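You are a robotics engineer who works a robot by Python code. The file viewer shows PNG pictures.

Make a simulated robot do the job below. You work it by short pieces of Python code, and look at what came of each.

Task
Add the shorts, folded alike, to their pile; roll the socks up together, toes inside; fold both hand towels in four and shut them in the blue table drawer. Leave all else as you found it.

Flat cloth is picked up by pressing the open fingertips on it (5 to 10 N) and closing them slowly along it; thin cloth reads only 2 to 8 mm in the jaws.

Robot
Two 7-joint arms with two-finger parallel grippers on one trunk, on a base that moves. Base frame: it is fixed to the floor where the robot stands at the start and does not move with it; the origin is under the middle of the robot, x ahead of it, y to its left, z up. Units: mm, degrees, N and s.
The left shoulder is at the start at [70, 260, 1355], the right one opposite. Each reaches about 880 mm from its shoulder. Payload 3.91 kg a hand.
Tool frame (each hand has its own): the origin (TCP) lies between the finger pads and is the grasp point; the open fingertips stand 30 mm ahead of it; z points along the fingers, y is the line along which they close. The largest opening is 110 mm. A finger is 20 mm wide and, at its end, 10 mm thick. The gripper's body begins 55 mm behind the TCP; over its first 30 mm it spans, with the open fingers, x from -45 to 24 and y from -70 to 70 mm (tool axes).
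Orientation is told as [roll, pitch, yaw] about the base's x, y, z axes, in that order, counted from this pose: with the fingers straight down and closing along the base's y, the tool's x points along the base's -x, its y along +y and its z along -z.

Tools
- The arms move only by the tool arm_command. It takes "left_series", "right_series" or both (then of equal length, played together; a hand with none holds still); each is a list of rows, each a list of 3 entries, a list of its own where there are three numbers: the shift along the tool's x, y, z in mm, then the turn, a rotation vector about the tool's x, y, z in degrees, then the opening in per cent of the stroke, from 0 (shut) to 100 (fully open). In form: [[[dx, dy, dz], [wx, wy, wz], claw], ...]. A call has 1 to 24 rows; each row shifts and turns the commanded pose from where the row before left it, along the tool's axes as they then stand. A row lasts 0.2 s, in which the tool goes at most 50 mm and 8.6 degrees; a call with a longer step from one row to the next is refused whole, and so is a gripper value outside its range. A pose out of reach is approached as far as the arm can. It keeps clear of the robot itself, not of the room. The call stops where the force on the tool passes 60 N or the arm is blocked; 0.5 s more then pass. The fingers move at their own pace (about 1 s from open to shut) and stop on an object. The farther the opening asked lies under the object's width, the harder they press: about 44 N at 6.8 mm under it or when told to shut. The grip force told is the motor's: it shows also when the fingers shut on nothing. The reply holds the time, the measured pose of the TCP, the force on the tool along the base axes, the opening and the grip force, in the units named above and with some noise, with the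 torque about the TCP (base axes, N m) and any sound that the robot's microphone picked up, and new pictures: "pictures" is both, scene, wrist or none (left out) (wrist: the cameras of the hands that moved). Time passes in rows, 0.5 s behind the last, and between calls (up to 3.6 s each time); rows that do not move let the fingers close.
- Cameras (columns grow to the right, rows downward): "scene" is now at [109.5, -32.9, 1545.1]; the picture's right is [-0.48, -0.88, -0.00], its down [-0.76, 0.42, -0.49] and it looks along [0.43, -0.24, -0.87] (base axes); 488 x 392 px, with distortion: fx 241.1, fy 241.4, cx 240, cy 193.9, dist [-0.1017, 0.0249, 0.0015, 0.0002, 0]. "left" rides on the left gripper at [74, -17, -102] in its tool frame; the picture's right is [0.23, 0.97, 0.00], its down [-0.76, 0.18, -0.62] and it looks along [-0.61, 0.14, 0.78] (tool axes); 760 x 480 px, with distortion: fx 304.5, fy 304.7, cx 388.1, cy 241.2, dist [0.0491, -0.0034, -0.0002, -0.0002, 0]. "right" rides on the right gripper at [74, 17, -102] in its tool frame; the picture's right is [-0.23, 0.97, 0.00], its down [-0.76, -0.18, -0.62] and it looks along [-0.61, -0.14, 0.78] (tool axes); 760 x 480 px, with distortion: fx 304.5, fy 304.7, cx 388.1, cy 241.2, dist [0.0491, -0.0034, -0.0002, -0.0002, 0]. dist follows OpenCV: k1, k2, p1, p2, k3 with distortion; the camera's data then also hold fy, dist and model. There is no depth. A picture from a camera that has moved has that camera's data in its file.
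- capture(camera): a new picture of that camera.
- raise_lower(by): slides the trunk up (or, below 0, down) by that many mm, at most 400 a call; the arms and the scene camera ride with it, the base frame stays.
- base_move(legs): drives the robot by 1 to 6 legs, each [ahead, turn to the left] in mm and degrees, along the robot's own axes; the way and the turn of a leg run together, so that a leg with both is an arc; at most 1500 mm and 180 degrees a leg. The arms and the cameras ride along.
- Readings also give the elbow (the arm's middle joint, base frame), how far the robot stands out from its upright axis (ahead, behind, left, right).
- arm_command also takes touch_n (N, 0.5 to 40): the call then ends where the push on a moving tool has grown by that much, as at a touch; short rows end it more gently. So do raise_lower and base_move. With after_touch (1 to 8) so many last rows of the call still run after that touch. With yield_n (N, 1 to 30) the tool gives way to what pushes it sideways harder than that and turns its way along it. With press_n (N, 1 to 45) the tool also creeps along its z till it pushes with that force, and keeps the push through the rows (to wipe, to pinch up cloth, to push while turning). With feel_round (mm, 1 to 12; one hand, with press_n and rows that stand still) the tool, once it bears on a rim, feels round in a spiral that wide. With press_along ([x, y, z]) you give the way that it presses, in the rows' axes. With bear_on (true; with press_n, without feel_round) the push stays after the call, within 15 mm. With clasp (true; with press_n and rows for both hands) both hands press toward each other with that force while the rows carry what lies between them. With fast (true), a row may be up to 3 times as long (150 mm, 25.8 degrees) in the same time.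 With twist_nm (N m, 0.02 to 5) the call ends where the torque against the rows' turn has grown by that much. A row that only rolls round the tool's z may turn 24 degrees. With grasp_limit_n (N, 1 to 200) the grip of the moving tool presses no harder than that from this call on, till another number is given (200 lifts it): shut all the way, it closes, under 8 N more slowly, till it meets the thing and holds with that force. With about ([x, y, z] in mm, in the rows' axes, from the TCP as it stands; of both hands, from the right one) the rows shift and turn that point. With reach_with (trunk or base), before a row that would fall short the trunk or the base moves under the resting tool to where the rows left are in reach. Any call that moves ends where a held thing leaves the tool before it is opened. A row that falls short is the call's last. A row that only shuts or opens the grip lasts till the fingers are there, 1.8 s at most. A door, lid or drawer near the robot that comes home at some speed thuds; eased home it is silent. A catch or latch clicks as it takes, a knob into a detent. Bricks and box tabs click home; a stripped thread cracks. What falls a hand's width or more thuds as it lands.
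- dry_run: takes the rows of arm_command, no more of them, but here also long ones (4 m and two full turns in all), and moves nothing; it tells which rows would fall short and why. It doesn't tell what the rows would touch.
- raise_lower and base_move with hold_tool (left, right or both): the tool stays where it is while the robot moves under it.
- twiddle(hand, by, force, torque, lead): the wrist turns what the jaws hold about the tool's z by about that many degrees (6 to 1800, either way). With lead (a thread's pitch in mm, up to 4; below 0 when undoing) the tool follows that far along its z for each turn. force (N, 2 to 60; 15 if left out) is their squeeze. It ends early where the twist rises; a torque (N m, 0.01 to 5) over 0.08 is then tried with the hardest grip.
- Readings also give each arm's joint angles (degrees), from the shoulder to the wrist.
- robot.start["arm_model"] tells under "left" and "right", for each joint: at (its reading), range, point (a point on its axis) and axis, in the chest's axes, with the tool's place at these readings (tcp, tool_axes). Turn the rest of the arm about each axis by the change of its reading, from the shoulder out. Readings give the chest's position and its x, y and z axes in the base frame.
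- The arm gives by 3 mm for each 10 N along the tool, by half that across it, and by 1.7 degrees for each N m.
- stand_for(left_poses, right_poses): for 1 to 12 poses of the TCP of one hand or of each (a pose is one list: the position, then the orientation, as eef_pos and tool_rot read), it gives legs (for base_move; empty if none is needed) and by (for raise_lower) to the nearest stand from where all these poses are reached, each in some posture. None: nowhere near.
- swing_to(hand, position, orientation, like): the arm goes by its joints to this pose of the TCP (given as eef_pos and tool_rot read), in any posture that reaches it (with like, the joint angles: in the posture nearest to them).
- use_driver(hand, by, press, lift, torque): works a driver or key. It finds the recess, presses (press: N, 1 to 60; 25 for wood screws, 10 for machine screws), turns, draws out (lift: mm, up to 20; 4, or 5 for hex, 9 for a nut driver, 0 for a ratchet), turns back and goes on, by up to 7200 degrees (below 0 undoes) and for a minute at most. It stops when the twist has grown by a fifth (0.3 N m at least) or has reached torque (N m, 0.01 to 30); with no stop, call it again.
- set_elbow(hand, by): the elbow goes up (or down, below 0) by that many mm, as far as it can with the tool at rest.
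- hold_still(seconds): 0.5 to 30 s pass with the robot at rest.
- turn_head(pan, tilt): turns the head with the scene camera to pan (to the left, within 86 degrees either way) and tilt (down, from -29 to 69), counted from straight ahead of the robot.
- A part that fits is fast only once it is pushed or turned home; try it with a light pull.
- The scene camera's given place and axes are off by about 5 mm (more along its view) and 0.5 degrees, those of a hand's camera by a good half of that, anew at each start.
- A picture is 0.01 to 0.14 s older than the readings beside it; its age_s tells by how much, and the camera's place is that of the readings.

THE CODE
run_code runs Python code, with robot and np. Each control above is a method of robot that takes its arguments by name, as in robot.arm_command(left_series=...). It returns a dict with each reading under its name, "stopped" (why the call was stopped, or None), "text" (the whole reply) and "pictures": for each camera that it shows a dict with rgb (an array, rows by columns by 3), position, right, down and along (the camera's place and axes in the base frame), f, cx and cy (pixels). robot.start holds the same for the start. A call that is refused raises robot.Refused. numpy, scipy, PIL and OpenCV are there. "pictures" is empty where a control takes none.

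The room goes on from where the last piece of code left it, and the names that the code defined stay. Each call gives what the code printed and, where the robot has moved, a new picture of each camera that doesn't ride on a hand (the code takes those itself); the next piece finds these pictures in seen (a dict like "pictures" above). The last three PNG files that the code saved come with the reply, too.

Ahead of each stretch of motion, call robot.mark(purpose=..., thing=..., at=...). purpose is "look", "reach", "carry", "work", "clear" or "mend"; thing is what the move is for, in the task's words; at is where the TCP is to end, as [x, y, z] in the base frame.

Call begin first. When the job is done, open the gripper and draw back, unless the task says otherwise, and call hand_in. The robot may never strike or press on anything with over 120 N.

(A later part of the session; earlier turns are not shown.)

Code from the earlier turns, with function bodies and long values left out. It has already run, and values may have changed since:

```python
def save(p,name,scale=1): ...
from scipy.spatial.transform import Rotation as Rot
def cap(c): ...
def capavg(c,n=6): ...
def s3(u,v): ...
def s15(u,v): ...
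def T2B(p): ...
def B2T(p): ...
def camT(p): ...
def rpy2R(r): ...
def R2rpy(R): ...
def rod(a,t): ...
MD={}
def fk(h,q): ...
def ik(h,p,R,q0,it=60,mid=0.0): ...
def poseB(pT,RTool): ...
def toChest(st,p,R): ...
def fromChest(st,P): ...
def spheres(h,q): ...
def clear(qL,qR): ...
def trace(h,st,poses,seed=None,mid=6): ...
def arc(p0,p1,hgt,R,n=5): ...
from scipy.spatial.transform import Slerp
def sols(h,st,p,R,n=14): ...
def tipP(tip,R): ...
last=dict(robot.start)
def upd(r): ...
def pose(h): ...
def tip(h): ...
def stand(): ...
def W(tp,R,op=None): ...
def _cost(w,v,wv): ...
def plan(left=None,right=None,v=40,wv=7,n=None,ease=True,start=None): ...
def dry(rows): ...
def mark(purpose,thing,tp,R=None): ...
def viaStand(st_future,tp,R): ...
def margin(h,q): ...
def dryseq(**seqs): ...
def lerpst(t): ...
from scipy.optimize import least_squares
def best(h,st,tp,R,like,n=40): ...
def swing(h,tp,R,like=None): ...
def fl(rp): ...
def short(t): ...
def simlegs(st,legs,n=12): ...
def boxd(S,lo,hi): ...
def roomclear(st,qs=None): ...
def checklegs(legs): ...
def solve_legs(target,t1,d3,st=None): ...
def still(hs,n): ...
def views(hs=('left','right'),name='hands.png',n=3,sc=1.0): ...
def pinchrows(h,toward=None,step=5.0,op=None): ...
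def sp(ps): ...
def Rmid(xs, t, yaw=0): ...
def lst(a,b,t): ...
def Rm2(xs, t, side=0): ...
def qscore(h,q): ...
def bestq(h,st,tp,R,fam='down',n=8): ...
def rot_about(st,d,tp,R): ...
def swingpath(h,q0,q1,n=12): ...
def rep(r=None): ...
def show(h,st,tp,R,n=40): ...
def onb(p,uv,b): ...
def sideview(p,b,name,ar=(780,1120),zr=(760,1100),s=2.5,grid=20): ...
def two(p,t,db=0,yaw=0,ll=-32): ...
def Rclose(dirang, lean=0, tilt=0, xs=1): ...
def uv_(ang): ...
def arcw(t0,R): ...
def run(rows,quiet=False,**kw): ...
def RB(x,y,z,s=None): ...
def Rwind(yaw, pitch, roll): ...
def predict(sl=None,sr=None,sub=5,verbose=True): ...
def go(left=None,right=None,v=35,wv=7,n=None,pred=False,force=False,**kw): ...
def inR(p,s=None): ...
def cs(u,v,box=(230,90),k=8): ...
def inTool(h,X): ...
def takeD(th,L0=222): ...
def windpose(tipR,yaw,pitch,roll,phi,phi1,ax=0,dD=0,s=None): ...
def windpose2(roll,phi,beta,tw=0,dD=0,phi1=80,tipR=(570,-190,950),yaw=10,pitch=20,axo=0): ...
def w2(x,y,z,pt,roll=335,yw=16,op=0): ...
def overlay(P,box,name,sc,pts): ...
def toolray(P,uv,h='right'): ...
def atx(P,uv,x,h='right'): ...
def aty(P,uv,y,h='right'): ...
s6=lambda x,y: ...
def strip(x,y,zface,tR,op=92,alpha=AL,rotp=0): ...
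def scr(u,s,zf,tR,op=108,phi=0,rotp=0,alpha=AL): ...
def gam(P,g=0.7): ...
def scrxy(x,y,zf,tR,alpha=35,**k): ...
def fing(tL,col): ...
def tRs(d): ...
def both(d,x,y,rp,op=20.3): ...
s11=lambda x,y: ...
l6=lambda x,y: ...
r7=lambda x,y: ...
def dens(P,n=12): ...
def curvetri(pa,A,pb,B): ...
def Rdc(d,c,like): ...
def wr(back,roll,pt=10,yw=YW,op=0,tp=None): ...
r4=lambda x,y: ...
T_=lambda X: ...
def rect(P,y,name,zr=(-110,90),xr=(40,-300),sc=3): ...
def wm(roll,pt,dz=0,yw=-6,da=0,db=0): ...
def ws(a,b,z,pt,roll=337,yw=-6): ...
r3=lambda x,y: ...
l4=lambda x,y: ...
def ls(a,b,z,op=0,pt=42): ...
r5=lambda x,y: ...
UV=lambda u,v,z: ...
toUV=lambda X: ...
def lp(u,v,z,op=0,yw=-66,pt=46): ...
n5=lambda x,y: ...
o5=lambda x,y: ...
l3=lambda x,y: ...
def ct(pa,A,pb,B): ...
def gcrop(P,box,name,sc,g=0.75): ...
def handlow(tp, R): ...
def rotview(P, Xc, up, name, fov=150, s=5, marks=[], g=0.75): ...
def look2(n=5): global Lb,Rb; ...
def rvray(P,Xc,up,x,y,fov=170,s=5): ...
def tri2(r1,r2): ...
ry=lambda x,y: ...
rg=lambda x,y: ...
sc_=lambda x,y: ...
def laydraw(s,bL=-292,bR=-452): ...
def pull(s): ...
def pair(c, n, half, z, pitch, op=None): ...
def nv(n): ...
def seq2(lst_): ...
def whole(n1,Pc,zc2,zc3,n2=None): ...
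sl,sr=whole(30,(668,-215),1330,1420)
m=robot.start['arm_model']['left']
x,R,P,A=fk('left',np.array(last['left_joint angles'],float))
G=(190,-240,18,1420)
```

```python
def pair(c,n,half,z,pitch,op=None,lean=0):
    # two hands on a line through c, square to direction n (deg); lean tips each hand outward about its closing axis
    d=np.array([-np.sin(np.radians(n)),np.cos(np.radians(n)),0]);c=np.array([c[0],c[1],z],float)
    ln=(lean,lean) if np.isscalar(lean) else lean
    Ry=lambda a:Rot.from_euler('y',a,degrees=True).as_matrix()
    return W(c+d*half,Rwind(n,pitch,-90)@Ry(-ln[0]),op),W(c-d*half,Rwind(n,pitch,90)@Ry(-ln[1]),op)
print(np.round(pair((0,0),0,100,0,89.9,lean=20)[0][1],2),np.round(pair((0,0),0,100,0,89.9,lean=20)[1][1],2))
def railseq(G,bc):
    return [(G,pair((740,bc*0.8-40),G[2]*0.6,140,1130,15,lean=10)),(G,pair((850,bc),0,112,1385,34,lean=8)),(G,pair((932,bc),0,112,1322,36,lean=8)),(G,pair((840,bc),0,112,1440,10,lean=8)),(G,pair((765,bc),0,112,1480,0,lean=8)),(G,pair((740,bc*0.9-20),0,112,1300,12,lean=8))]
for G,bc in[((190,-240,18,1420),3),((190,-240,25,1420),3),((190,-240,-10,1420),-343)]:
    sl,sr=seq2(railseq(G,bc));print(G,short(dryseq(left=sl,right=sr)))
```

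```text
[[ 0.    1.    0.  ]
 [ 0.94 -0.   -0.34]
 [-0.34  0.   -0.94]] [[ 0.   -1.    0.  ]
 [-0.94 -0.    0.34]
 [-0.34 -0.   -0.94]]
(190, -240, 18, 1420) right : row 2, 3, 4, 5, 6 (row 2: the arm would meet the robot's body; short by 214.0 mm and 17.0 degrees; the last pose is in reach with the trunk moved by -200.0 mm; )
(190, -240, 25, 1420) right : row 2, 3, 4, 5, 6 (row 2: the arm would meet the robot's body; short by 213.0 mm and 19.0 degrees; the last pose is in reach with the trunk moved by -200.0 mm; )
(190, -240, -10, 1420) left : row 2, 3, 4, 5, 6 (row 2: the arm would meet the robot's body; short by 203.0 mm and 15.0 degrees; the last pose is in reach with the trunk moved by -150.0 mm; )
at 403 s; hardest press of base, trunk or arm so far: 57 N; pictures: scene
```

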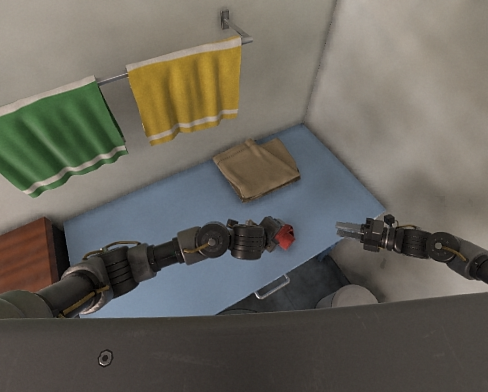

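```python
def fam(h,st,w,seed,lo=-110,hi=0,step=15):
    # self-motion family: for several q3 values, the solution near the seed
    p,Rc_=toChest(st,tipP(w[0],w[1]),w[1]);m=robot.start['arm_model'][h];rg_=np.array(m['range']);out=[]
    for q3 in np.arange(hi,lo-1,-step):
        def f(v):
            q=np.r_[v[:2],q3,v[2:]];x,R,_,_=fk(h,q);return np.r_[x-p,200*Rot.from_matrix(Rc_@R.T).as_rotvec()]
        bestr=None
        for sd in seed:
            v0=np.clip(np.delete(sd,2),np.delete(rg_[:,0],2)+1,np.delete(rg_[:,1],2)-1)
            r=least_squares(f,v0,bounds=(np.delete(rg_[:,0],2),np.delete(rg_[:,1],2)),max_nfev=40)
            if bestr is None or r.cost<bestr.cost: bestr=r
            if r.cost<0.5: break
        if bestr.cost<0.5: out.append(np.r_[bestr.x[:2],q3,bestr.x[2:]])
    return out
SD={'left':[np.array([65,10,-50,80,0,-80,0.]),np.array([75,10,-50,70,-60,-50,0.])],'right':[np.array([65,10,-50,80,0,-80,0.]),np.array([75,10,-50,70,60,-50,0.])]}
def showf(st,pr,lo=-90,hi=-30,step=20):
    for h,w in zip(('left','right'),pr):
        print('  ',h,[q.round().astype(int).tolist() for q in fam(h,st,w,SD[h],lo,hi,step)])
for st_,bc in[((276,-131,8,1420),3),((190,-240,18,1420),3),((190,-240,18,1320),3),((190,-240,-10,1420),-343),((190,-240,-10,1320),-343)]:
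    for ln in(15,):
        print(st_,ln);showf(st_,pair((932,bc),0,112,1322,36,lean=ln))
        showf(st_,pair((775,bc),0,112,1480,0,lean=ln))
```

```text
(276, -131, 8, 1420) 15
   left [[78, 34, -50, 104, -76, -35, 35], [89, 39, -70, 106, -63, -29, 40], [101, 40, -90, 107, -50, -25, 45]]
   right [[48, -1, -30, 113, 11, -104, -67], [57, 7, -50, 111, 48, -106, -81], [70, 12, -70, 109, 80, -111, -92]]
   left []
   right []
(190, -240, 18, 1420) 15
   left [[76, 13, -30, 56, -66, -33, -18], [82, 19, -50, 59, -60, -20, -6], [89, 22, -70, 62, -51, -9, 5], [97, 24, -90, 65, -40, -1, 17]]
   right [[56, 0, -30, 93, 12, -93, -61], [102, 16, -90, 86, -71, -40, 73]]
   left [[64, 38, -30, 116, -46, -35, -2], [74, 47, -50, 116, -32, -32, 3], [87, 51, -70, 117, -20, -31, 7], [100, 52, -90, 117, -10, -31, 11]]
   right [[61, -5, -30, 123, -62, -113, -4], [71, 8, -50, 124, -33, -111, -9], [83, 16, -70, 125, -6, -110, -13], [96, 18, -90, 124, 19, -111, -18]]
(190, -240, 18, 1320) 15
   left [[90, 11, -30, 46, -72, -32, -15], [95, 16, -50, 49, -67, -17, -5], [100, 19, -70, 53, -59, -4, 7], [107, 20, -90, 58, -48, 6, 19]]
   right [[68, -2, -30, 89, 24, -101, -74], [78, 0, -50, 79, 79, -107, -111]]
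   left [[81, 35, -30, 109, -59, -32, 9], [90, 44, -50, 110, -46, -28, 15], [102, 48, -70, 111, -34, -26, 20], [115, 50, -90, 111, -23, -24, 24]]
   right [[74, -5, -30, 118, -40, -113, -24], [83, 7, -50, 119, -7, -111, -33], [95, 14, -70, 119, 22, -112, -41], [108, 15, -90, 118, 49, -114, -48]]
(190, -240, -10, 1420) 15
   left [[55, 0, -30, 96, 60, -96, -114], [90, 25, -70, 94, -75, -44, 56], [102, 27, -90, 96, -64, -37, 64]]
   right [[71, 13, -30, 76, -73, -47, 3], [79, 20, -50, 78, -65, -35, 14], [88, 24, -70, 81, -55, -26, 24], [99, 25, -90, 83, -45, -19, 34]]
   left [[56, 9, -30, 136, -27, -102, -34], [67, 22, -50, 136, -6, -102, -31], [81, 29, -70, 136, 11, -102, -28], [95, 31, -90, 136, 26, -102, -25]]
   right [[69, 27, -30, 129, -72, -58, 24], [79, 37, -50, 129, -54, -58, 26], [92, 43, -70, 130, -40, -57, 28], [106, 44, -90, 130, -26, -57, 29]]
(190, -240, -10, 1320) 15
   left [[68, 1, -30, 93, 52, -106, -105], [102, 23, -70, 88, -81, -35, 59], [113, 24, -90, 90, -69, -26, 65]]
   right [[85, 11, -30, 68, -82, -44, 10], [92, 17, -50, 71, -73, -30, 19], [100, 21, -70, 74, -63, -19, 28], [110, 23, -90, 77, -52, -10, 38]]
   left [[70, 5, -30, 130, -4, -108, -56], [81, 17, -50, 130, 21, -108, -58], [93, 24, -70, 130, 43, -109, -59], [107, 26, -90, 130, 63, -109, -60]]
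   right [[71, 1, -30, 122, 79, -104, -139], [97, 34, -50, 122, -71, -47, 43], [123, 41, -90, 123, -43, -44, 49]]
at 403 s; hardest press of base, trunk or arm so far: 57 N; pictures: none, as the robot has not moved
```

```python
RG_={h:np.array(robot.start['arm_model'][h]['range'],float) for h in('left','right')}
def ikm(h,p,R,q0):
    lo,hi=RG_[h][:,0].copy(),RG_[h][:,1].copy();lo[1]=-12
    def f(q):
        x,Rq,_,_=fk(h,q)
        pen=np.r_[np.maximum(0,lo+15-q),np.maximum(0,q-hi+15)]
        return np.r_[x-p,200*Rot.from_matrix(R@Rq.T).as_rotvec(),0.05*(q-q0),0.04*pen]
    r=least_squares(f,np.clip(q0,lo+.5,hi-.5),bounds=(lo,hi),max_nfev=25)
    return r.x,np.linalg.norm(r.fun[:6])
def track(sl,sr,q0=None,sub=4,start=None,names=None):
    seqs={h:s for h,s in(('left',sl),('right',sr)) if s}
    qs={h:np.array(q0[h] if q0 and h in q0 else last[h+'_joint angles'],float) for h in MD}
    prev={h:(seqs[h][0] if q0 else (stand(),tip(h),pose(h)[1])) for h in seqs};out=[]
    for i in range(len(next(iter(seqs.values())))):
        worst={};em={h:0 for h in seqs}
        for t in np.linspace(0,1,sub+1)[1:]:
            for h in seqs:
                s0,p0,R0_=prev[h];s1,p1,R1_=seqs[h][i]
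                a0_,Ra=toChest(s0,p0,R0_);a1_,Rb_=toChest(s1,p1,R1_)
                R=Slerp([0,1],Rot.from_matrix([Ra,Rb_]))(t).as_matrix();p=a0_*(1-t)+a1_*t
                qs[h],e=ikm(h,p-30*R[:,2],R,qs[h]);s=lst(s0,s1,t)
                if not(q0 and i==0 and t<1): em[h]=max(em[h],e)
            c=roomclear(s,qs);c['arms']=clear(qs['left'],qs['right'])
            for k in('wallR','wall','arms','counter','cab','table','towel'): worst[k]=min(worst.get(k,9999),round(c[k]))
        for h in seqs: prev[h]=seqs[h][i]
        out.append({h:qs[h].copy() for h in qs})
        print(names[i] if names else i+1,*[(round(em[h]),qs[h].round().astype(int).tolist()) for h in seqs],{k:v for k,v in worst.items() if v<50})
    return out
def whole(G,bc,n1,n2,Pc,zc2,zc3,psi=-10,ln=20):
    S1=(190,-240,psi,1420);S2=(190,-240,psi,zc2);S3=(190,-240,psi,zc3);Pc=np.array(Pc,float)
    L=[('pre',G,pair((860,bc),0,125,1380,34,lean=ln)),('grip',G,pair((932,bc),0,112,1322,36,lean=ln)),('off',G,pair((775,bc),0,112,1460,10,lean=ln)),('down',G,pair((760,bc),0,112,1250,25,lean=ln)),
       ('turn',S1,pair((760,-240),5,112,1150,35,lean=ln)),('land',S2,pair(Pc+nv(n1)*95,n1,112,1000,45,lean=ln)),('mid',S2,pair(Pc,n1,112,860,50,lean=ln)),('laid',S2,pair(Pc-nv(n1)*85,n1,112,790,50,lean=ln)),('up',S2,pair(Pc-nv(n1)*115,n1,112,850,55,lean=ln)),
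       ('rot',S2,pair(Pc,(n1+n2)/2,100,860,75,lean=ln)),('pinch',S2,pair(Pc,n2,82,786,89.9,lean=ln)),('lift',S2,pair(Pc,n2,82,940,70,lean=ln)),
       ('over',S3,pair((520,-310),-10,82,930,65,lean=ln)),('dland',S3,pair((455,-325),0,82,800,75,lean=ln)),('dmid',S3,pair((390,-325),0,82,715,75,lean=ln)),('dlaid',S3,pair((320,-325),0,82,662,72,lean=ln))]
    sl,sr=seq2([l[1:] for l in L]);return sl,sr,[l[0] for l in L]
q0={'left':[97,30,-90,85,-40,-10,17],'right':[102,20,-90,100,-65,-45,70]}
for n1,n2 in[(30,-60),(-60,30)]:
    print('==',n1,n2);sl,sr,nm=whole((190,-240,20,1420),3,n1,n2,(668,-215),1380,1420);track(sl,sr,q0,names=nm)
```

```text
== 30 -60
pre (0, [101, 33, -86, 80, -43, 1, 21]) (0, [116, 21, -99, 108, -76, -34, 95]) {}
grip (0, [97, 20, -90, 58, -39, 8, 14]) (0, [108, 22, -102, 93, -59, -35, 76]) {'towel': -14}
off (0, [97, 49, -80, 111, -26, -19, 17]) (0, [142, -4, -123, 126, -84, -41, 140]) {'towel': 14}
down (0, [82, 49, -89, 111, -20, -20, 10]) (5, [120, -12, -133, 125, -84, -49, 156]) {}
turn (1, [104, 34, -137, 137, -29, -74, 76]) (0, [104, 16, -138, 115, 2, -44, 44]) {}
land (1, [78, 38, -138, 133, 27, -94, 37]) (0, [90, 5, -136, 81, 3, -4, 31]) {}
mid (0, [63, 22, -142, 118, 12, -94, 65]) (0, [74, 11, -137, 80, 6, -7, 19]) {}
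laid (0, [50, 11, -141, 105, 5, -98, 75]) (0, [63, 18, -137, 82, 12, -10, 6]) {'table': 6}
up (0, [50, 15, -133, 119, 3, -105, 70]) (0, [72, 24, -134, 98, 2, -16, 9]) {'table': 21}
rot (0, [80, 37, -135, 102, -15, -16, 45]) (0, [70, 10, -117, 97, -37, -35, 75]) {}
pinch (0, [72, 5, -145, 48, -28, 38, 15]) (0, [52, 3, -105, 83, -45, -46, 113]) {'table': 4}
lift (0, [90, 29, -133, 89, -24, 17, 11]) (25, [75, -12, -111, 102, -84, -42, 164]) {'table': 43}
over (0, [65, 23, -127, 126, -17, -67, 56]) (8, [68, 26, -135, 128, -4, -66, 47]) {}
dland (0, [48, 15, -133, 107, -1, -63, 54]) (0, [55, 28, -136, 107, 2, -42, 31]) {'table': 28}
dmid (0, [36, 9, -140, 89, 16, -58, 45]) (0, [39, 27, -136, 93, 15, -37, 19]) {'table': 31}
dlaid (0, [21, 4, -142, 72, 29, -55, 36]) (0, [25, 25, -135, 80, 28, -32, 9]) {}
== -60 30
pre (0, [101, 33, -86, 80, -43, 1, 21]) (0, [116, 21, -99, 108, -76, -34, 95]) {}
grip (0, [97, 20, -90, 58, -39, 8, 14]) (0, [108, 22, -102, 93, -59, -35, 76]) {'towel': -14}
off (0, [97, 49, -80, 111, -26, -19, 17]) (0, [142, -4, -123, 126, -84, -41, 140]) {'towel': 14}
down (0, [82, 49, -89, 111, -20, -20, 10]) (5, [120, -12, -133, 125, -84, -49, 156]) {}
turn (1, [104, 34, -137, 137, -29, -74, 76]) (0, [104, 16, -138, 115, 2, -44, 44]) {}
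land (0, [90, 29, -134, 83, 1, 19, 8]) (66, [92, -12, -125, 114, -84, -35, 172]) {'towel': 31}
mid (0, [74, 33, -135, 75, 4, 21, -3]) (73, [24, -7, -75, 83, -68, -115, 92]) {}
laid (0, [63, 37, -134, 69, 9, 25, -11]) (17, [31, -12, -110, 74, -4, -99, 62]) {'table': 6}
up (0, [74, 45, -135, 85, -3, 19, -12]) (15, [29, -12, -101, 84, -12, -107, 63]) {'table': 21}
rot (0, [75, 40, -126, 102, -21, -17, 42]) (0, [30, 11, -52, 93, -66, -59, 35]) {}
pinch (0, [60, 34, -118, 100, -24, -33, 87]) (15, [66, -12, -130, 36, -39, 28, 25]) {'table': 4}
lift (0, [81, 17, -126, 129, -72, -58, 150]) (0, [82, 8, -117, 85, -34, 0, 32]) {'table': 43}
over (0, [67, 22, -130, 126, -16, -67, 58]) (0, [60, 31, -124, 128, -10, -66, 41]) {}
dland (0, [49, 15, -134, 107, -1, -63, 56]) (0, [51, 31, -130, 107, -2, -42, 27]) {'table': 28}
dmid (0, [36, 9, -141, 89, 16, -58, 46]) (0, [38, 28, -133, 93, 14, -36, 18]) {'table': 31}
dlaid (0, [21, 4, -143, 72, 29, -55, 36]) (0, [25, 25, -135, 80, 28, -32, 8]) {}
at 403 s; hardest press of base, trunk or arm so far: 57 N; pictures: none, as the robot has not moved
```

```python
def whole(G,bc,n1,Pc,zc2,zc3,psi=-3,psi3=-12,ln=20,pl=62,lnp=(20,25)):
    n2=n1-90
    S1=(190,-240,psi,1420);S2=(190,-240,psi,zc2);S3=(190,-240,psi3,zc3);Pc=np.array(Pc,float)
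    L=[('pre',G,pair((860,bc),0,125,1380,34,lean=ln)),('grip',G,pair((932,bc),0,112,1322,36,lean=ln)),('off',G,pair((785,bc-25),G[2]*0.6,112,1460,15,lean=ln)),('down',G,pair((755,bc*0.85-45),G[2],112,1250,30,lean=ln)),
       ('turn',S1,pair((760,-220),15,112,1130,40,lean=ln)),('land',S2,pair(Pc+nv(n1)*95,n1,112,1000,pl,lean=ln)),('mid',S2,pair(Pc,n1,112,860,pl,lean=ln)),('laid',S2,pair(Pc-nv(n1)*85,n1,112,790,pl,lean=ln)),('up',S2,pair(Pc-nv(n1)*110,n1,112,850,pl+5,lean=ln)),
       ('rot',S2,pair(Pc,(n1+n2)/2,100,860,80,lean=ln)),('pinch',S2,pair(Pc,n2,82,786,89.9,lean=lnp)),('lift',S2,pair(Pc,n2,82,935,89.9,lean=lnp)),
       ('over',S3,pair((520,-310),-10,82,930,70,lean=ln)),('dland',S3,pair((455,-325),0,82,800,75,lean=ln)),('dmid',S3,pair((390,-325),0,82,715,75,lean=ln)),('dlaid',S3,pair((320,-325),0,82,662,72,lean=ln))]
    sl,sr=seq2([l[1:] for l in L]);return sl,sr,[l[0] for l in L]
q0={'left':[97,30,-90,85,-40,-10,17],'right':[102,20,-90,100,-65,-45,70]}
for n1,Pc,psi in[(40,(678,-215),0),(45,(678,-215),-10)]:
    print('==',n1,Pc,psi);sl,sr,nm=whole((190,-240,22,1420),3,n1,Pc,1380,1420,psi,-10);track(sl,sr,q0,names=nm)
```

```text
== 40 (678, -215) 0
pre (0, [101, 30, -86, 77, -43, 2, 20]) (0, [118, 23, -100, 110, -77, -34, 97]) {}
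grip (0, [97, 16, -91, 54, -38, 10, 13]) (0, [110, 24, -104, 95, -60, -35, 78]) {'towel': -14}
off (0, [106, 39, -83, 117, -45, -37, 43]) (0, [126, 29, -102, 128, -71, -47, 92]) {'towel': 6}
down (0, [94, 31, -96, 126, -55, -57, 67]) (0, [97, 42, -102, 129, -40, -52, 53]) {}
turn (0, [96, 14, -121, 129, -82, -64, 130]) (0, [83, 39, -104, 114, -22, -34, 26]) {}
land (0, [94, 13, -129, 126, -71, -49, 150]) (0, [84, 14, -109, 71, -36, 12, 17]) {'towel': 39}
mid (0, [72, -3, -136, 110, -76, -61, 162]) (0, [70, 21, -115, 76, -24, 4, 8]) {}
laid (0, [55, -9, -133, 94, -82, -67, 162]) (0, [62, 28, -118, 79, -15, 0, 1]) {'table': 7}
up (13, [65, -12, -132, 109, -84, -59, 172]) (0, [70, 33, -118, 93, -24, -4, 8]) {'table': 22}
rot (0, [84, 20, -140, 95, -16, -10, 62]) (0, [67, 24, -108, 97, -40, -26, 63]) {}
pinch (1, [65, -9, -147, 22, -34, 50, 13]) (0, [48, 19, -101, 93, -31, -48, 95]) {'table': 4}
lift (0, [88, 4, -130, 63, -46, 34, 17]) (0, [63, 17, -94, 115, -72, -48, 137]) {'table': 41}
over (0, [67, 22, -124, 126, -31, -60, 70]) (0, [51, 34, -102, 127, -42, -60, 56]) {}
dland (0, [49, 14, -135, 107, -2, -63, 57]) (0, [38, 37, -108, 107, -12, -42, 17]) {'table': 28}
dmid (0, [36, 8, -141, 89, 16, -58, 47]) (0, [27, 33, -114, 93, 6, -35, 5]) {'table': 31}
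dlaid (0, [21, 4, -143, 72, 29, -55, 37]) (0, [17, 30, -118, 80, 23, -29, -3]) {}
== 45 (678, -215) -10
pre (0, [101, 30, -86, 77, -43, 2, 20]) (0, [118, 23, -100, 110, -77, -34, 97]) {}
grip (0, [97, 16, -91, 54, -38, 10, 13]) (0, [110, 24, -104, 95, -60, -35, 78]) {'towel': -14}
off (0, [106, 39, -83, 117, -45, -37, 43]) (0, [126, 29, -102, 128, -71, -47, 92]) {'towel': 6}
down (0, [94, 31, -96, 126, -55, -57, 67]) (0, [97, 42, -102, 129, -40, -52, 53]) {}
turn (8, [106, 4, -147, 139, -84, -67, 166]) (0, [83, 26, -103, 104, -22, -28, 25]) {}
land (12, [101, 10, -147, 135, -64, -51, 172]) (0, [84, -8, -117, 46, -34, 30, 11]) {'towel': 27}
mid (23, [67, 8, -130, 114, -84, -62, 172]) (0, [71, 3, -120, 55, -25, 19, 3]) {}
laid (23, [54, -4, -131, 96, -84, -65, 172]) (0, [65, 11, -123, 61, -19, 15, -3]) {'table': -3}
up (39, [61, 0, -125, 111, -84, -60, 172]) (0, [74, 16, -122, 77, -27, 10, 4]) {'table': 10}
rot (0, [81, 35, -138, 106, -16, -22, 65]) (0, [70, 11, -110, 84, -41, -15, 54]) {}
pinch (0, [74, 12, -142, 57, -24, 29, 28]) (0, [51, 10, -103, 84, -34, -39, 86]) {'table': 4}
lift (0, [92, 21, -134, 83, -36, 24, 31]) (0, [64, 10, -94, 106, -64, -41, 117]) {'table': 41}
over (0, [71, 20, -130, 126, -27, -60, 72]) (0, [53, 34, -105, 127, -40, -60, 57]) {}
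dland (0, [51, 13, -137, 107, -2, -63, 61]) (0, [40, 36, -111, 107, -10, -42, 19]) {'table': 28}
dmid (0, [37, 8, -143, 89, 15, -58, 49]) (0, [29, 33, -117, 93, 7, -35, 7]) {'table': 31}
dlaid (0, [22, 4, -144, 72, 29, -55, 38]) (0, [18, 29, -121, 80, 24, -29, -1]) {}
at 403 s; hardest press of base, trunk or arm so far: 57 N; pictures: none, as the robot has not moved
```

```python
s0=stand();tgt=np.array([192,-240.]);dvec=np.array(s0[:2])-tgt;hd=np.degrees(np.arctan2(dvec[1],dvec[0]));L_=np.linalg.norm(dvec)
legs=[[0,float(hd-s0[2])],[-float(L_),0],[0,float(22-hd)]];print(legs);checklegs(legs)
print(last['stands out'])
sts=simlegs(stand(),legs)
qs={h:last[h+'_joint angles'] for h in MD}
pile=([775,-725,779],[1055,-400,850]);sock=([545,-540,779],[670,-410,840])
d1=[];d2=[]
for s in sts:
    S_=np.vstack([spheres(h,np.array(qs[h],float)) for h in qs]);S_[:,:3]=fromChest(s,S_[:,:3]);d1.append(boxd(S_,*pile));d2.append(boxd(S_,*sock))
print(min(d1),min(d2))
```

```text
[[0, 77.49243811372929], [-137.4419017193576, 0], [0, -30.19243811372929]]
[ 192.  -240.    22.  1420.3] {'cab': 162, 'towel': 4, 'counter': 123, 'wallR': 126, 'wall': 138, 'table': 103, 'b_cab': 36, 'b_bin': 58, 'b_leg': 115}
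[450.0, 280.0, 330.0, 650.0]
36.22435490502548 42.172740801145224
at 403 s; hardest press of base, trunk or arm so far: 57 N; pictures: none, as the robot has not moved
```

```python
def rob(s,x,y,z):
    c,s_=np.cos(np.radians(s[2])),np.sin(np.radians(s[2]));return np.array([s[0]+c*x-s_*y,s[1]+s_*x+c*y,z])
def ready(s,x=520,half=130,z=1000,pt=45,ln=20,op=None): return pair(rob(s,x,0,0)[:2],s[2],half,z,pt,op,ln)
s0=stand()
for x_,z_,pt in[(500,980,45),(540,1000,40)]:
    rl,rr=ready(s0,x_,130,z_,pt)
    for q in fam('right',s0,rr,[np.array([50,30,-90,110,-20,-30,0.])],-110,-50,15):
        ql=ikm('left',*toChest(s0,tipP(rl[0],rl[1]),rl[1]),np.array(last['left_joint angles'],float))[0]
        cs_=[roomclear(s,{'left':ql,'right':q}) for s in sts]
        print(x_,z_,q.round(),ql.round(),{k:round(min(c[k] for c in cs_)) for k in('towel','counter','cab','wall')})
```

```text
500 980 [ 16.  36. -50. 118. -15. -55. -18.] [ 21.  38. -57. 118. -11. -55. -15.] {'towel': 97, 'counter': 50, 'cab': 268, 'wall': 259}
500 980 [ 26.  40. -65. 118.  -8. -55. -12.] [ 21.  38. -57. 118. -11. -55. -15.] {'towel': 57, 'counter': 50, 'cab': 268, 'wall': 219}
500 980 [ 37.  43. -80. 118.  -2. -55.  -6.] [ 21.  38. -57. 118. -11. -55. -15.] {'towel': 27, 'counter': 50, 'cab': 268, 'wall': 189}
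500 980 [ 47.  43. -95. 118.   4. -55.  -1.] [ 21.  38. -57. 118. -11. -55. -15.] {'towel': 5, 'counter': 50, 'cab': 268, 'wall': 167}
500 980 [  58.   41. -110.  118.   10.  -55.    5.] [ 21.  38. -57. 118. -11. -55. -15.] {'towel': -10, 'counter': 50, 'cab': 268, 'wall': 152}
540 1000 [ 20.  35. -50. 115. -11. -53. -23.] [ 23.  36. -56. 115.  -8. -53. -21.] {'towel': 82, 'counter': 63, 'cab': 268, 'wall': 232}
540 1000 [ 29.  39. -65. 115.  -4. -52. -16.] [ 23.  36. -56. 115.  -8. -53. -21.] {'towel': 52, 'counter': 63, 'cab': 268, 'wall': 214}
540 1000 [ 39.  42. -80. 115.   2. -52. -10.] [ 23.  36. -56. 115.  -8. -53. -21.] {'towel': 23, 'counter': 63, 'cab': 268, 'wall': 185}
540 1000 [ 50.  42. -95. 115.   8. -52.  -4.] [ 23.  36. -56. 115.  -8. -53. -21.] {'towel': 1, 'counter': 63, 'cab': 268, 'wall': 163}
540 1000 [  60.   41. -110.  115.   13.  -53.    3.] [ 23.  36. -56. 115.  -8. -53. -21.] {'towel': -13, 'counter': 63, 'cab': 268, 'wall': 149}
at 403 s; hardest press of base, trunk or arm so far: 57 N; pictures: none, as the robot has not moved
```

```python
G=(192,-240,22,1420)
rl,rr=ready(s0,540,130,1000,40)
for mid in [ready(G,640,150,1180,25,20),ready(G,640,170,1200,10,25),ready(G,660,190,1200,20,35)]:
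    L=[(s0,(rl,rr)),(G,mid),(G,pair((860,3),0,125,1380,34,lean=20)),(G,pair((932,3),0,112,1322,36,lean=20)),(G,pair((785,-22),13,112,1460,15,lean=20))]
    sl,sr=seq2(L);print(short(dryseq(left=sl,right=sr)))
track(sl,sr);
```

```text
every row is in reach
every row is in reach
every row is in reach
1 (0, [25, 38, -59, 115, -6, -52, -19]) (0, [13, 29, -38, 114, -16, -53, -30]) {}
2 (0, [44, 49, -49, 109, -21, -21, -10]) (0, [34, 40, -28, 108, -36, -23, -17]) {'towel': 25}
3 (0, [87, 25, -55, 74, -63, -10, 6]) (0, [112, 23, -92, 110, -84, -36, 96]) {'towel': 30}
4 (0, [88, 14, -62, 49, -54, -4, -7]) (0, [106, 25, -97, 95, -64, -38, 76]) {'towel': -14}
5 (0, [87, 33, -53, 116, -65, -41, 36]) (0, [124, 29, -98, 128, -76, -47, 93]) {'towel': 6}
at 403 s; hardest press of base, trunk or arm so far: 57 N; pictures: scene
```

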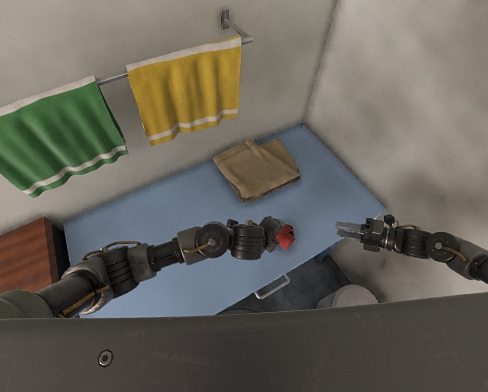

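```python
rl,rr=ready(s0,530,135,1000,40,20,44)
mark('clear','socks',rr[0],rr[1])
r=go(left=[rl],right=[W([570,-590,965],Rwind(18,32,90),40),rr],v=40,wv=7.5)
S=camT(capavg('scene',8));Lb,Rb=views(['left','right'],'v.png',4)
rotview(S,[610,-480,805],[1,0,0],'s.png',200,4,[],0.9)
rotview(Rb,[610,-480,805],[0,0,1],'r.png',200,4,[],0.8);checklegs(legs)
```

```text
left tip [ 812.7 -236.   999.8] rpy [  52.   -12.6 -130.9] F [ 0.2 -0.4  0.3] op 42.7 gf 0.1 q [ 25  39 -61 116  -4 -52 -20] elb [ 672.  210. 1146.]
right tip [ 697.1 -479.4 1000.2] rpy [-51.6 -12.6  80.5] F [-0.8  3.   0.2] op 43.0 gf 0.2 q [ 11  29 -37 116 -17 -54 -30] elb [ 236. -587. 1092.]
stand [ 276.3 -131.4  -25.3 1420.3] t 405.5
[ 192.  -240.    22.  1420.3] {'cab': 268, 'towel': 87, 'counter': 63, 'wallR': 272, 'wall': 238, 'table': 214, 'b_cab': 36, 'b_bin': 58, 'b_leg': 115}
at 406 s; hardest press of base, trunk or arm so far: 57 N; pictures: scene, v.png, s.png, r.png
```

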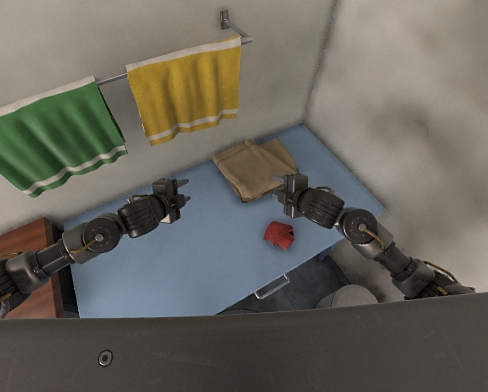

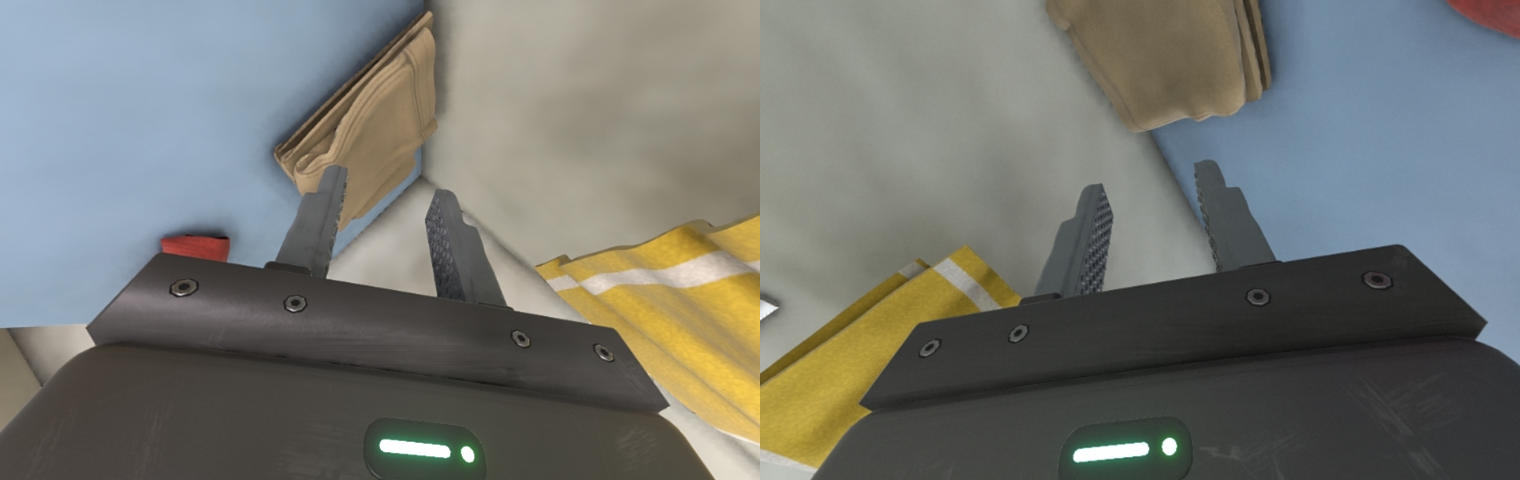

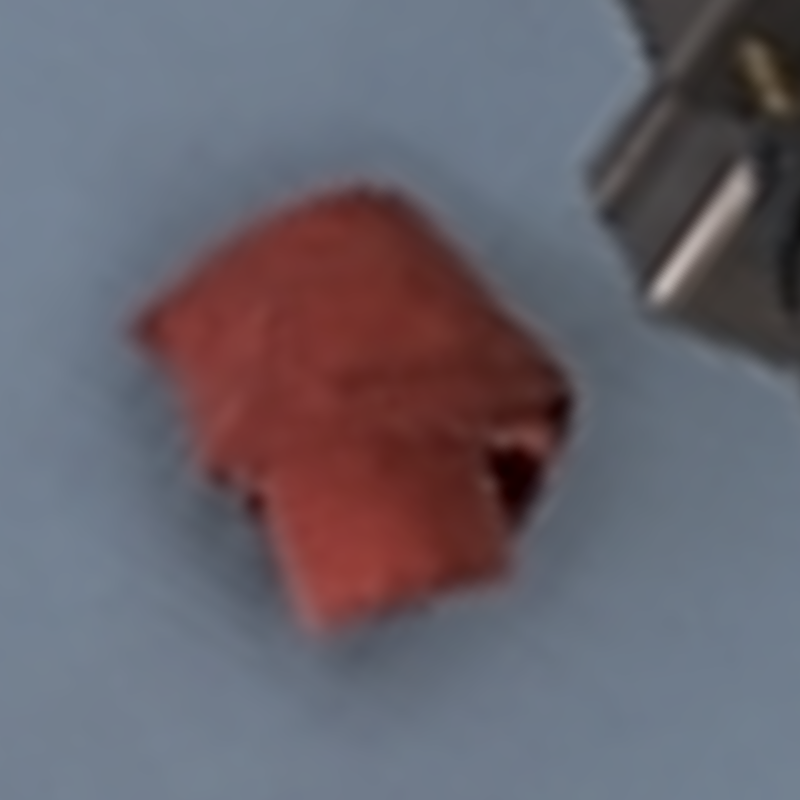

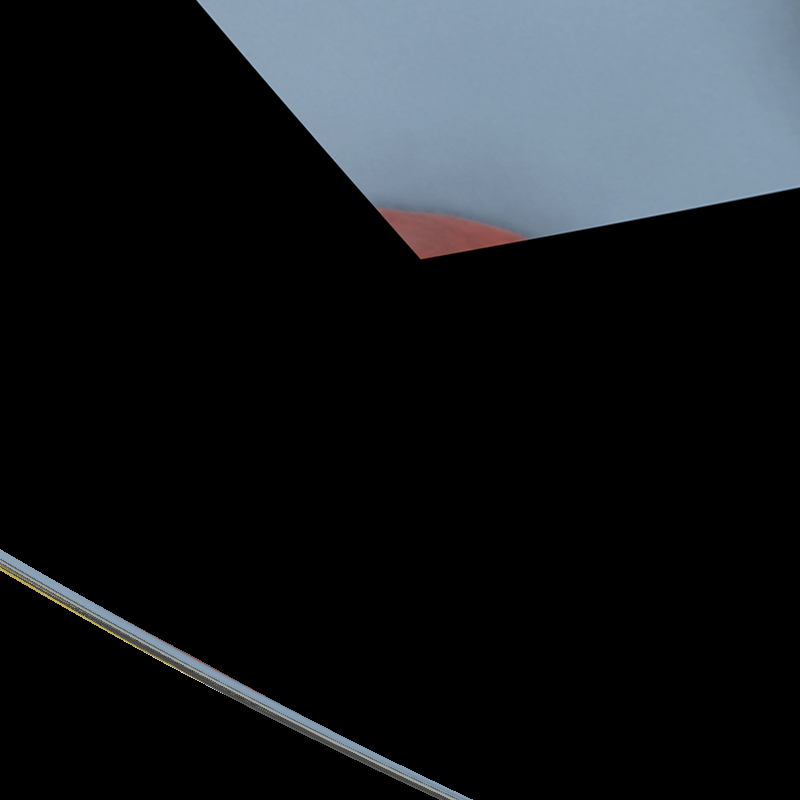

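```python
RT3,LT3,ST3=Rb,Lb,S
mark('reach','green hand towel',rob(G,530,0,1000))
r=upd(robot.base_move(legs=legs));rep(r)
S=camT(capavg('scene',8));save(S,'s.png',2)
Lb,Rb=views(['left','right'],'v.png',4)
```

```text
left tip [623.5  95.4 998.7] rpy [ 51.9 -12.8 -81.9] F [ 0.4 -0.1  0.3] op 42.7 gf 0.1 q [ 25  39 -61 116  -4 -52 -20] elb [ 195.  280. 1146.]
right tip [ 731.4 -151.2  999.5] rpy [-51.6 -12.5 129.6] F [-3.1  1.7  0.2] op 43.0 gf 0.0 q [ 11  29 -37 116 -17 -53 -30] elb [ 511. -571. 1092.]
stand [ 194.2 -245.4   23.8 1420.3] t 411.9
at 412 s; hardest press of base, trunk or arm so far: 57 N; pictures: scene, s.png, v.png
```

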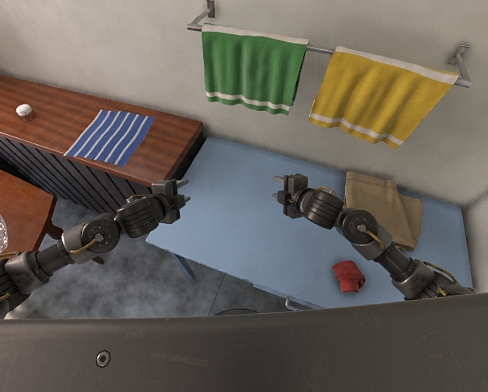

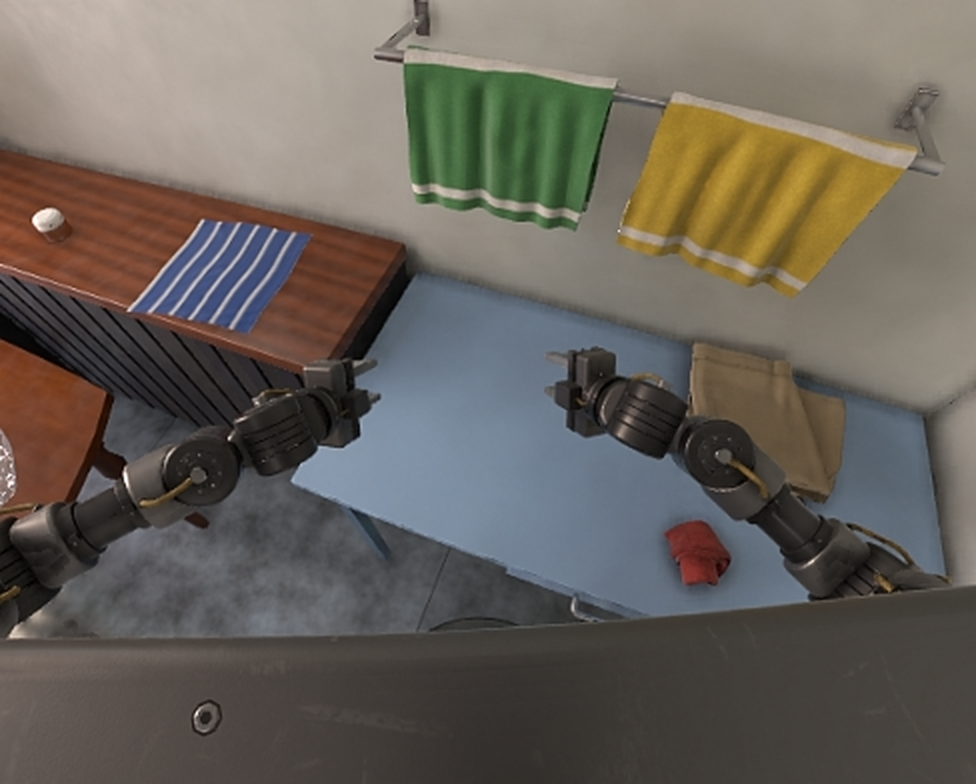

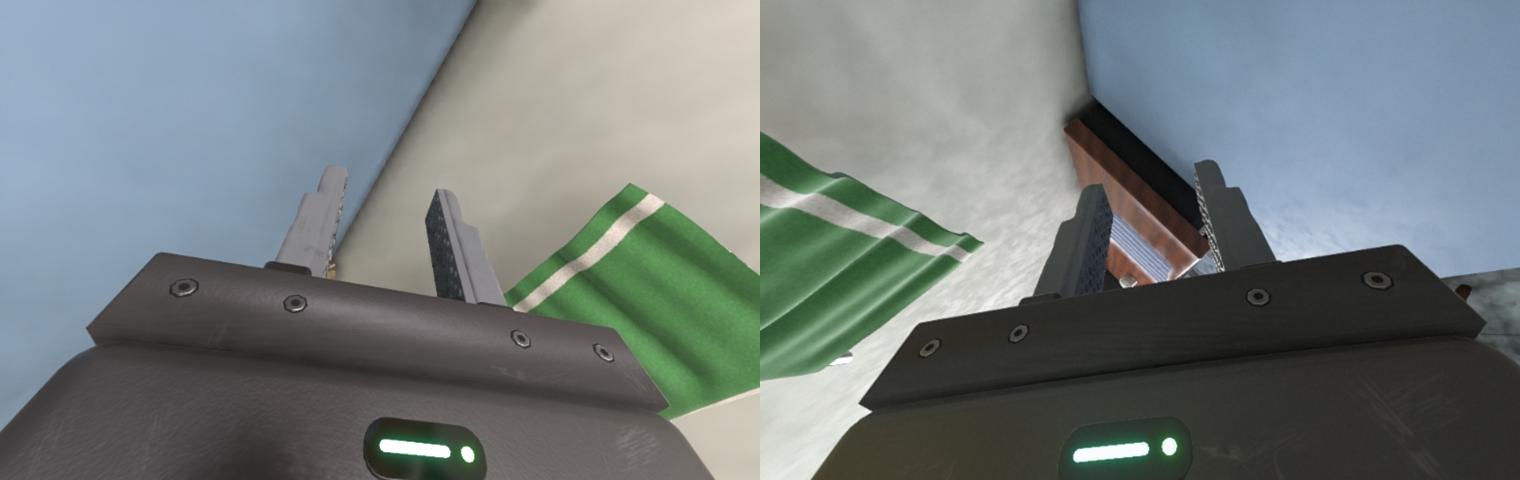

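```python
ST4,LT4,RT4=S,Lb,Rb
mk=[([925,b,1327],'red') for b in(190,141,3,-136,-206,-485,-520)]
rotview(S,[925,3,1250],[0,0,1],'s.png',480,2.2,mk,0.9)
rotview(S,[925,-343,1250],[0,0,1],'s2.png',480,2.2,mk,0.9)
rotview(Lb,[925,100,1230],[0,0,1],'l.png',340,2.8,mk,0.9);print(S['position'],Lb['position'])
```

```text
[ 303.44979961 -197.87700502 1613.6       ] [ 497.08017094  165.01340447 1049.5       ]
at 412 s; hardest press of base, trunk or arm so far: 57 N; pictures: s.png, s2.png, l.png
```

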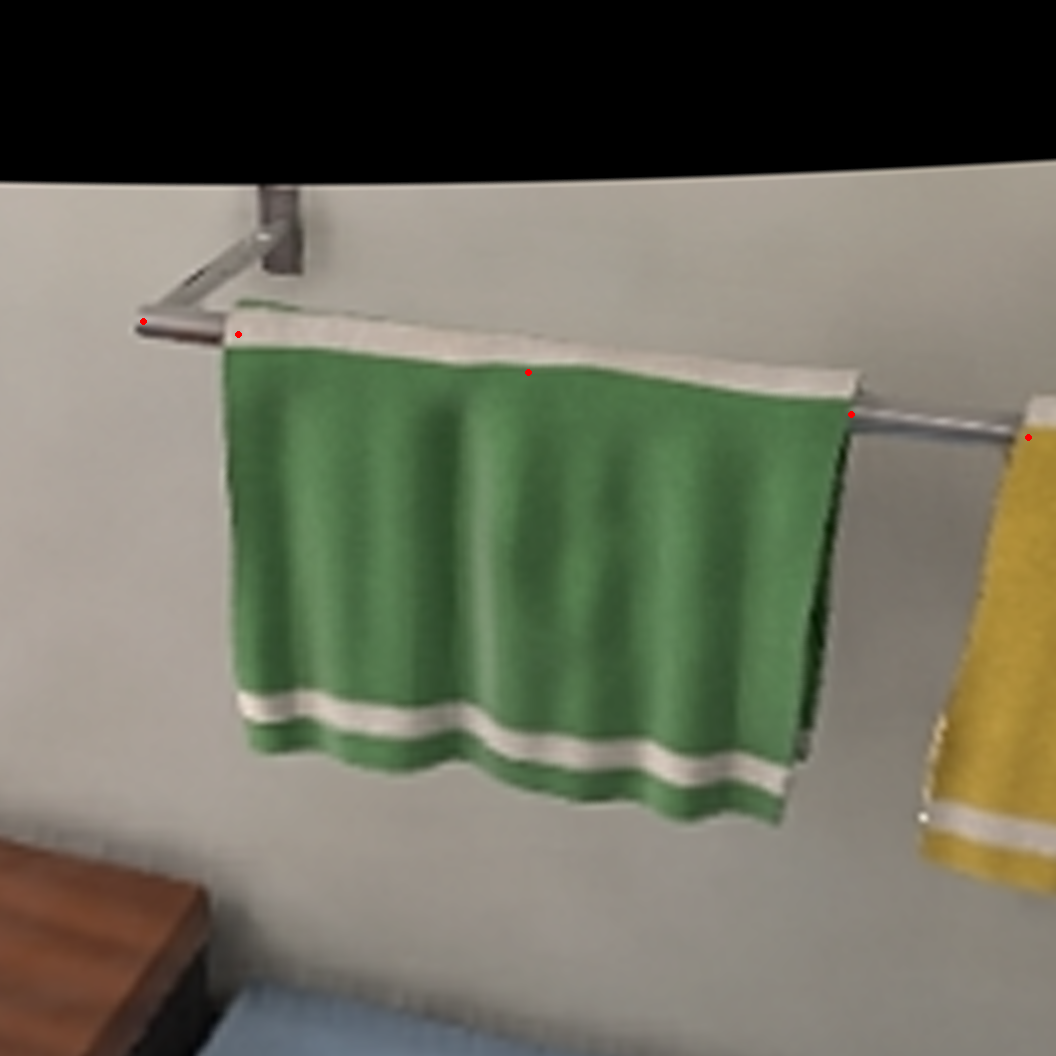

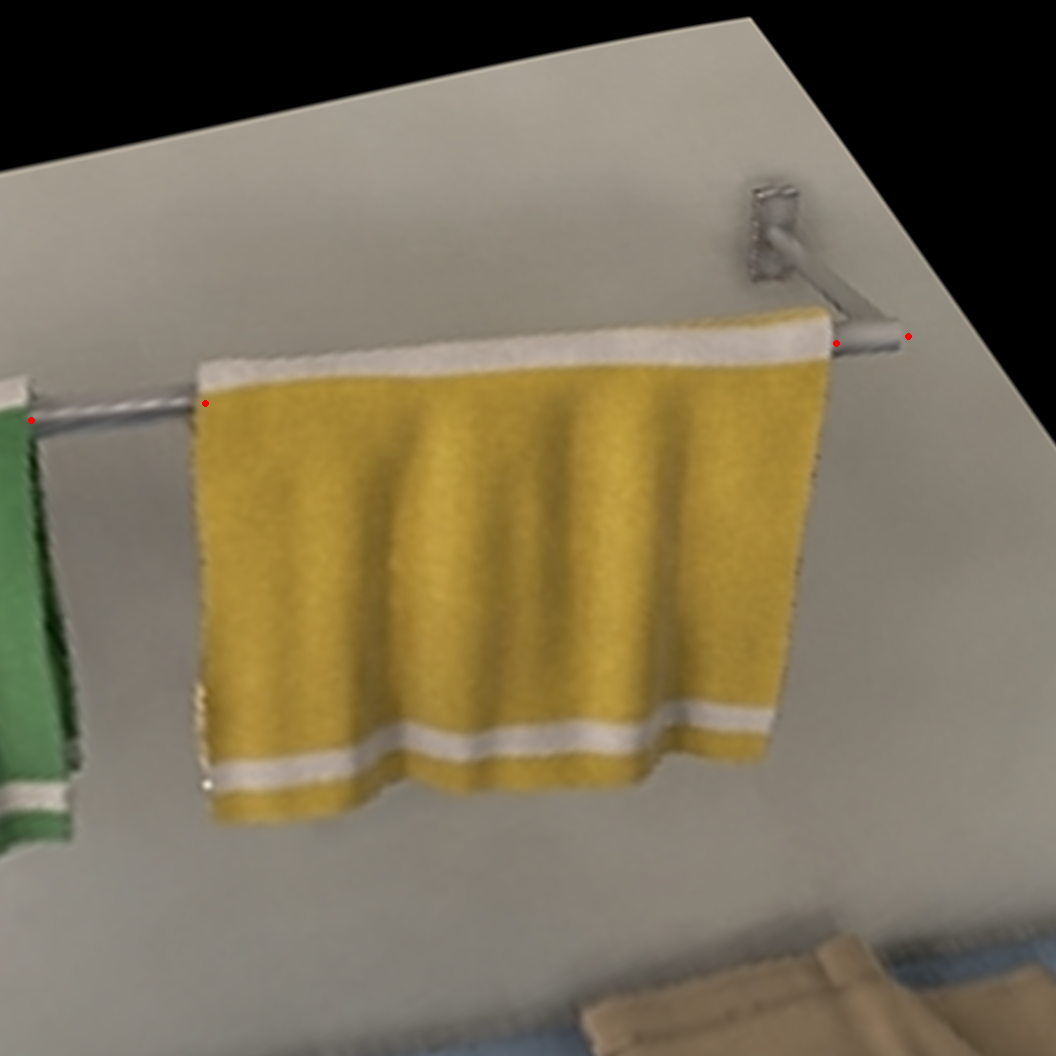

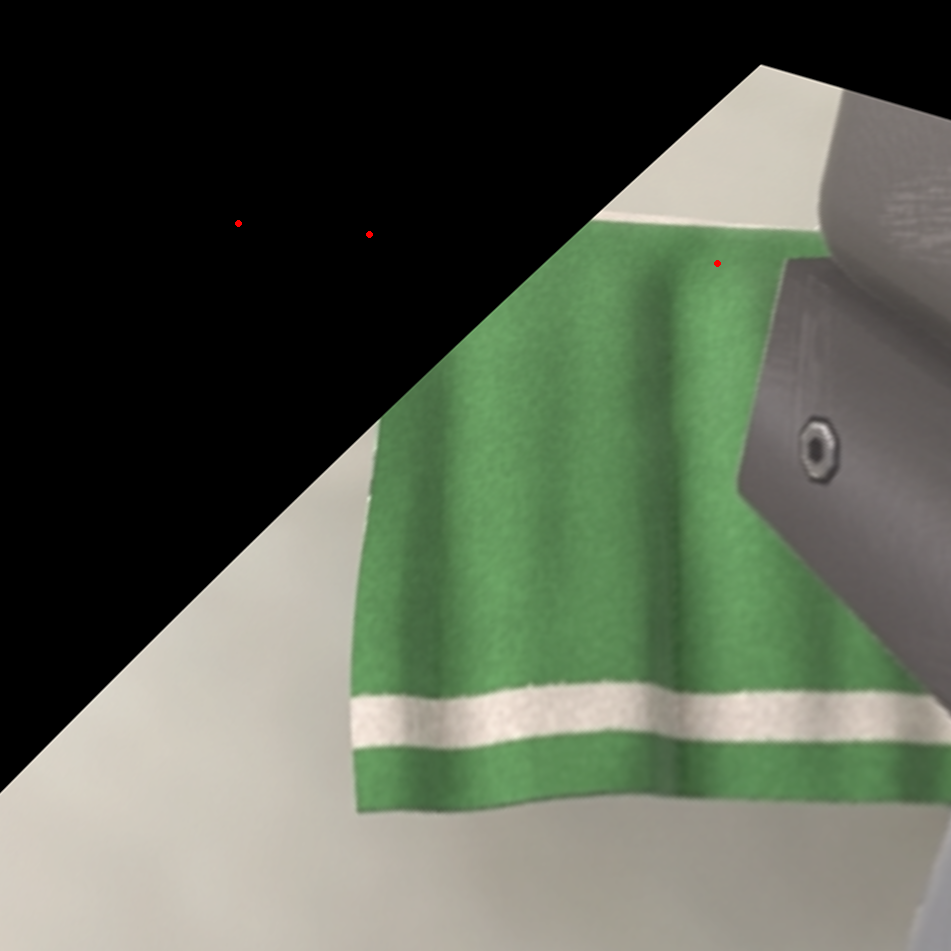

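```python
G=stand()
def railpair(bL,bR,back,pL,pR,op,lean=20,axis=(925,1327)):
    out=[]
    for i,(b,p) in enumerate(((bL,pL),(bR,pR))):
        R=pair((0,0),0,0,0,p,lean=lean)[i][1]
        out.append(W(np.array([axis[0],b,axis[1]])-R[:,2]*back,R,op))
    return out
pre=railpair(119,-109,60,30,38,46)
mid=ready(G,615,160,1200,18,24,46)
sl,sr=seq2([(G,mid),(G,pre)]);track(sl,sr)
mark('reach','green hand towel',pre[1][0],pre[1][1])
r=go(left=[mid[0],pre[0]],right=[mid[1],pre[1]],v=38,wv=7)
if r:
    Lb,Rb=views(['left','right'],'v.png',5);S=camT(capavg('scene',6))
    def railviews(bL,bR,ax=(925,1327),fov=140,s=6):
        for P,b,nm in((Lb,bL,'l.png'),(Rb,bR,'r.png')):
            mk=[([ax[0],b+k,ax[1]],'red') for k in range(-80,81,20)]
            rotview(P,[ax[0],b,ax[1]],[0,0,1],nm,fov,s,mk,0.85)
    railviews(140,-130)
```

```text
1 (0, [39, 45, -53, 123, -9, -47, -19]) (0, [27, 35, -30, 123, -25, -48, -24]) {}
2 (0, [83, 24, -55, 70, -55, -10, -3]) (0, [107, 28, -87, 107, -84, -35, 91]) {'towel': 27}
left tip [ 875.7  138.  1355.9] rpy [  61.5   -9.8 -107.6] F [ 1.  -0.2  0.3] op 45.8 gf 0.0 q [ 83  23 -56  70 -55  -9  -3] elb [ 427.  282. 1396.]
right tip [ 881.3 -130.3 1361.3] rpy [-53.6 -12.1 105.8] F [-2.1  1.  -0.2] op 46.2 gf 0.0 q [107  28 -87 107 -84 -35  90] elb [ 725. -456. 1526.]
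stand [ 194.2 -245.4   23.8 1420.7] t 415.1
at 415 s; hardest press of base, trunk or arm so far: 57 N; pictures: scene, v.png, l.png, r.png
```

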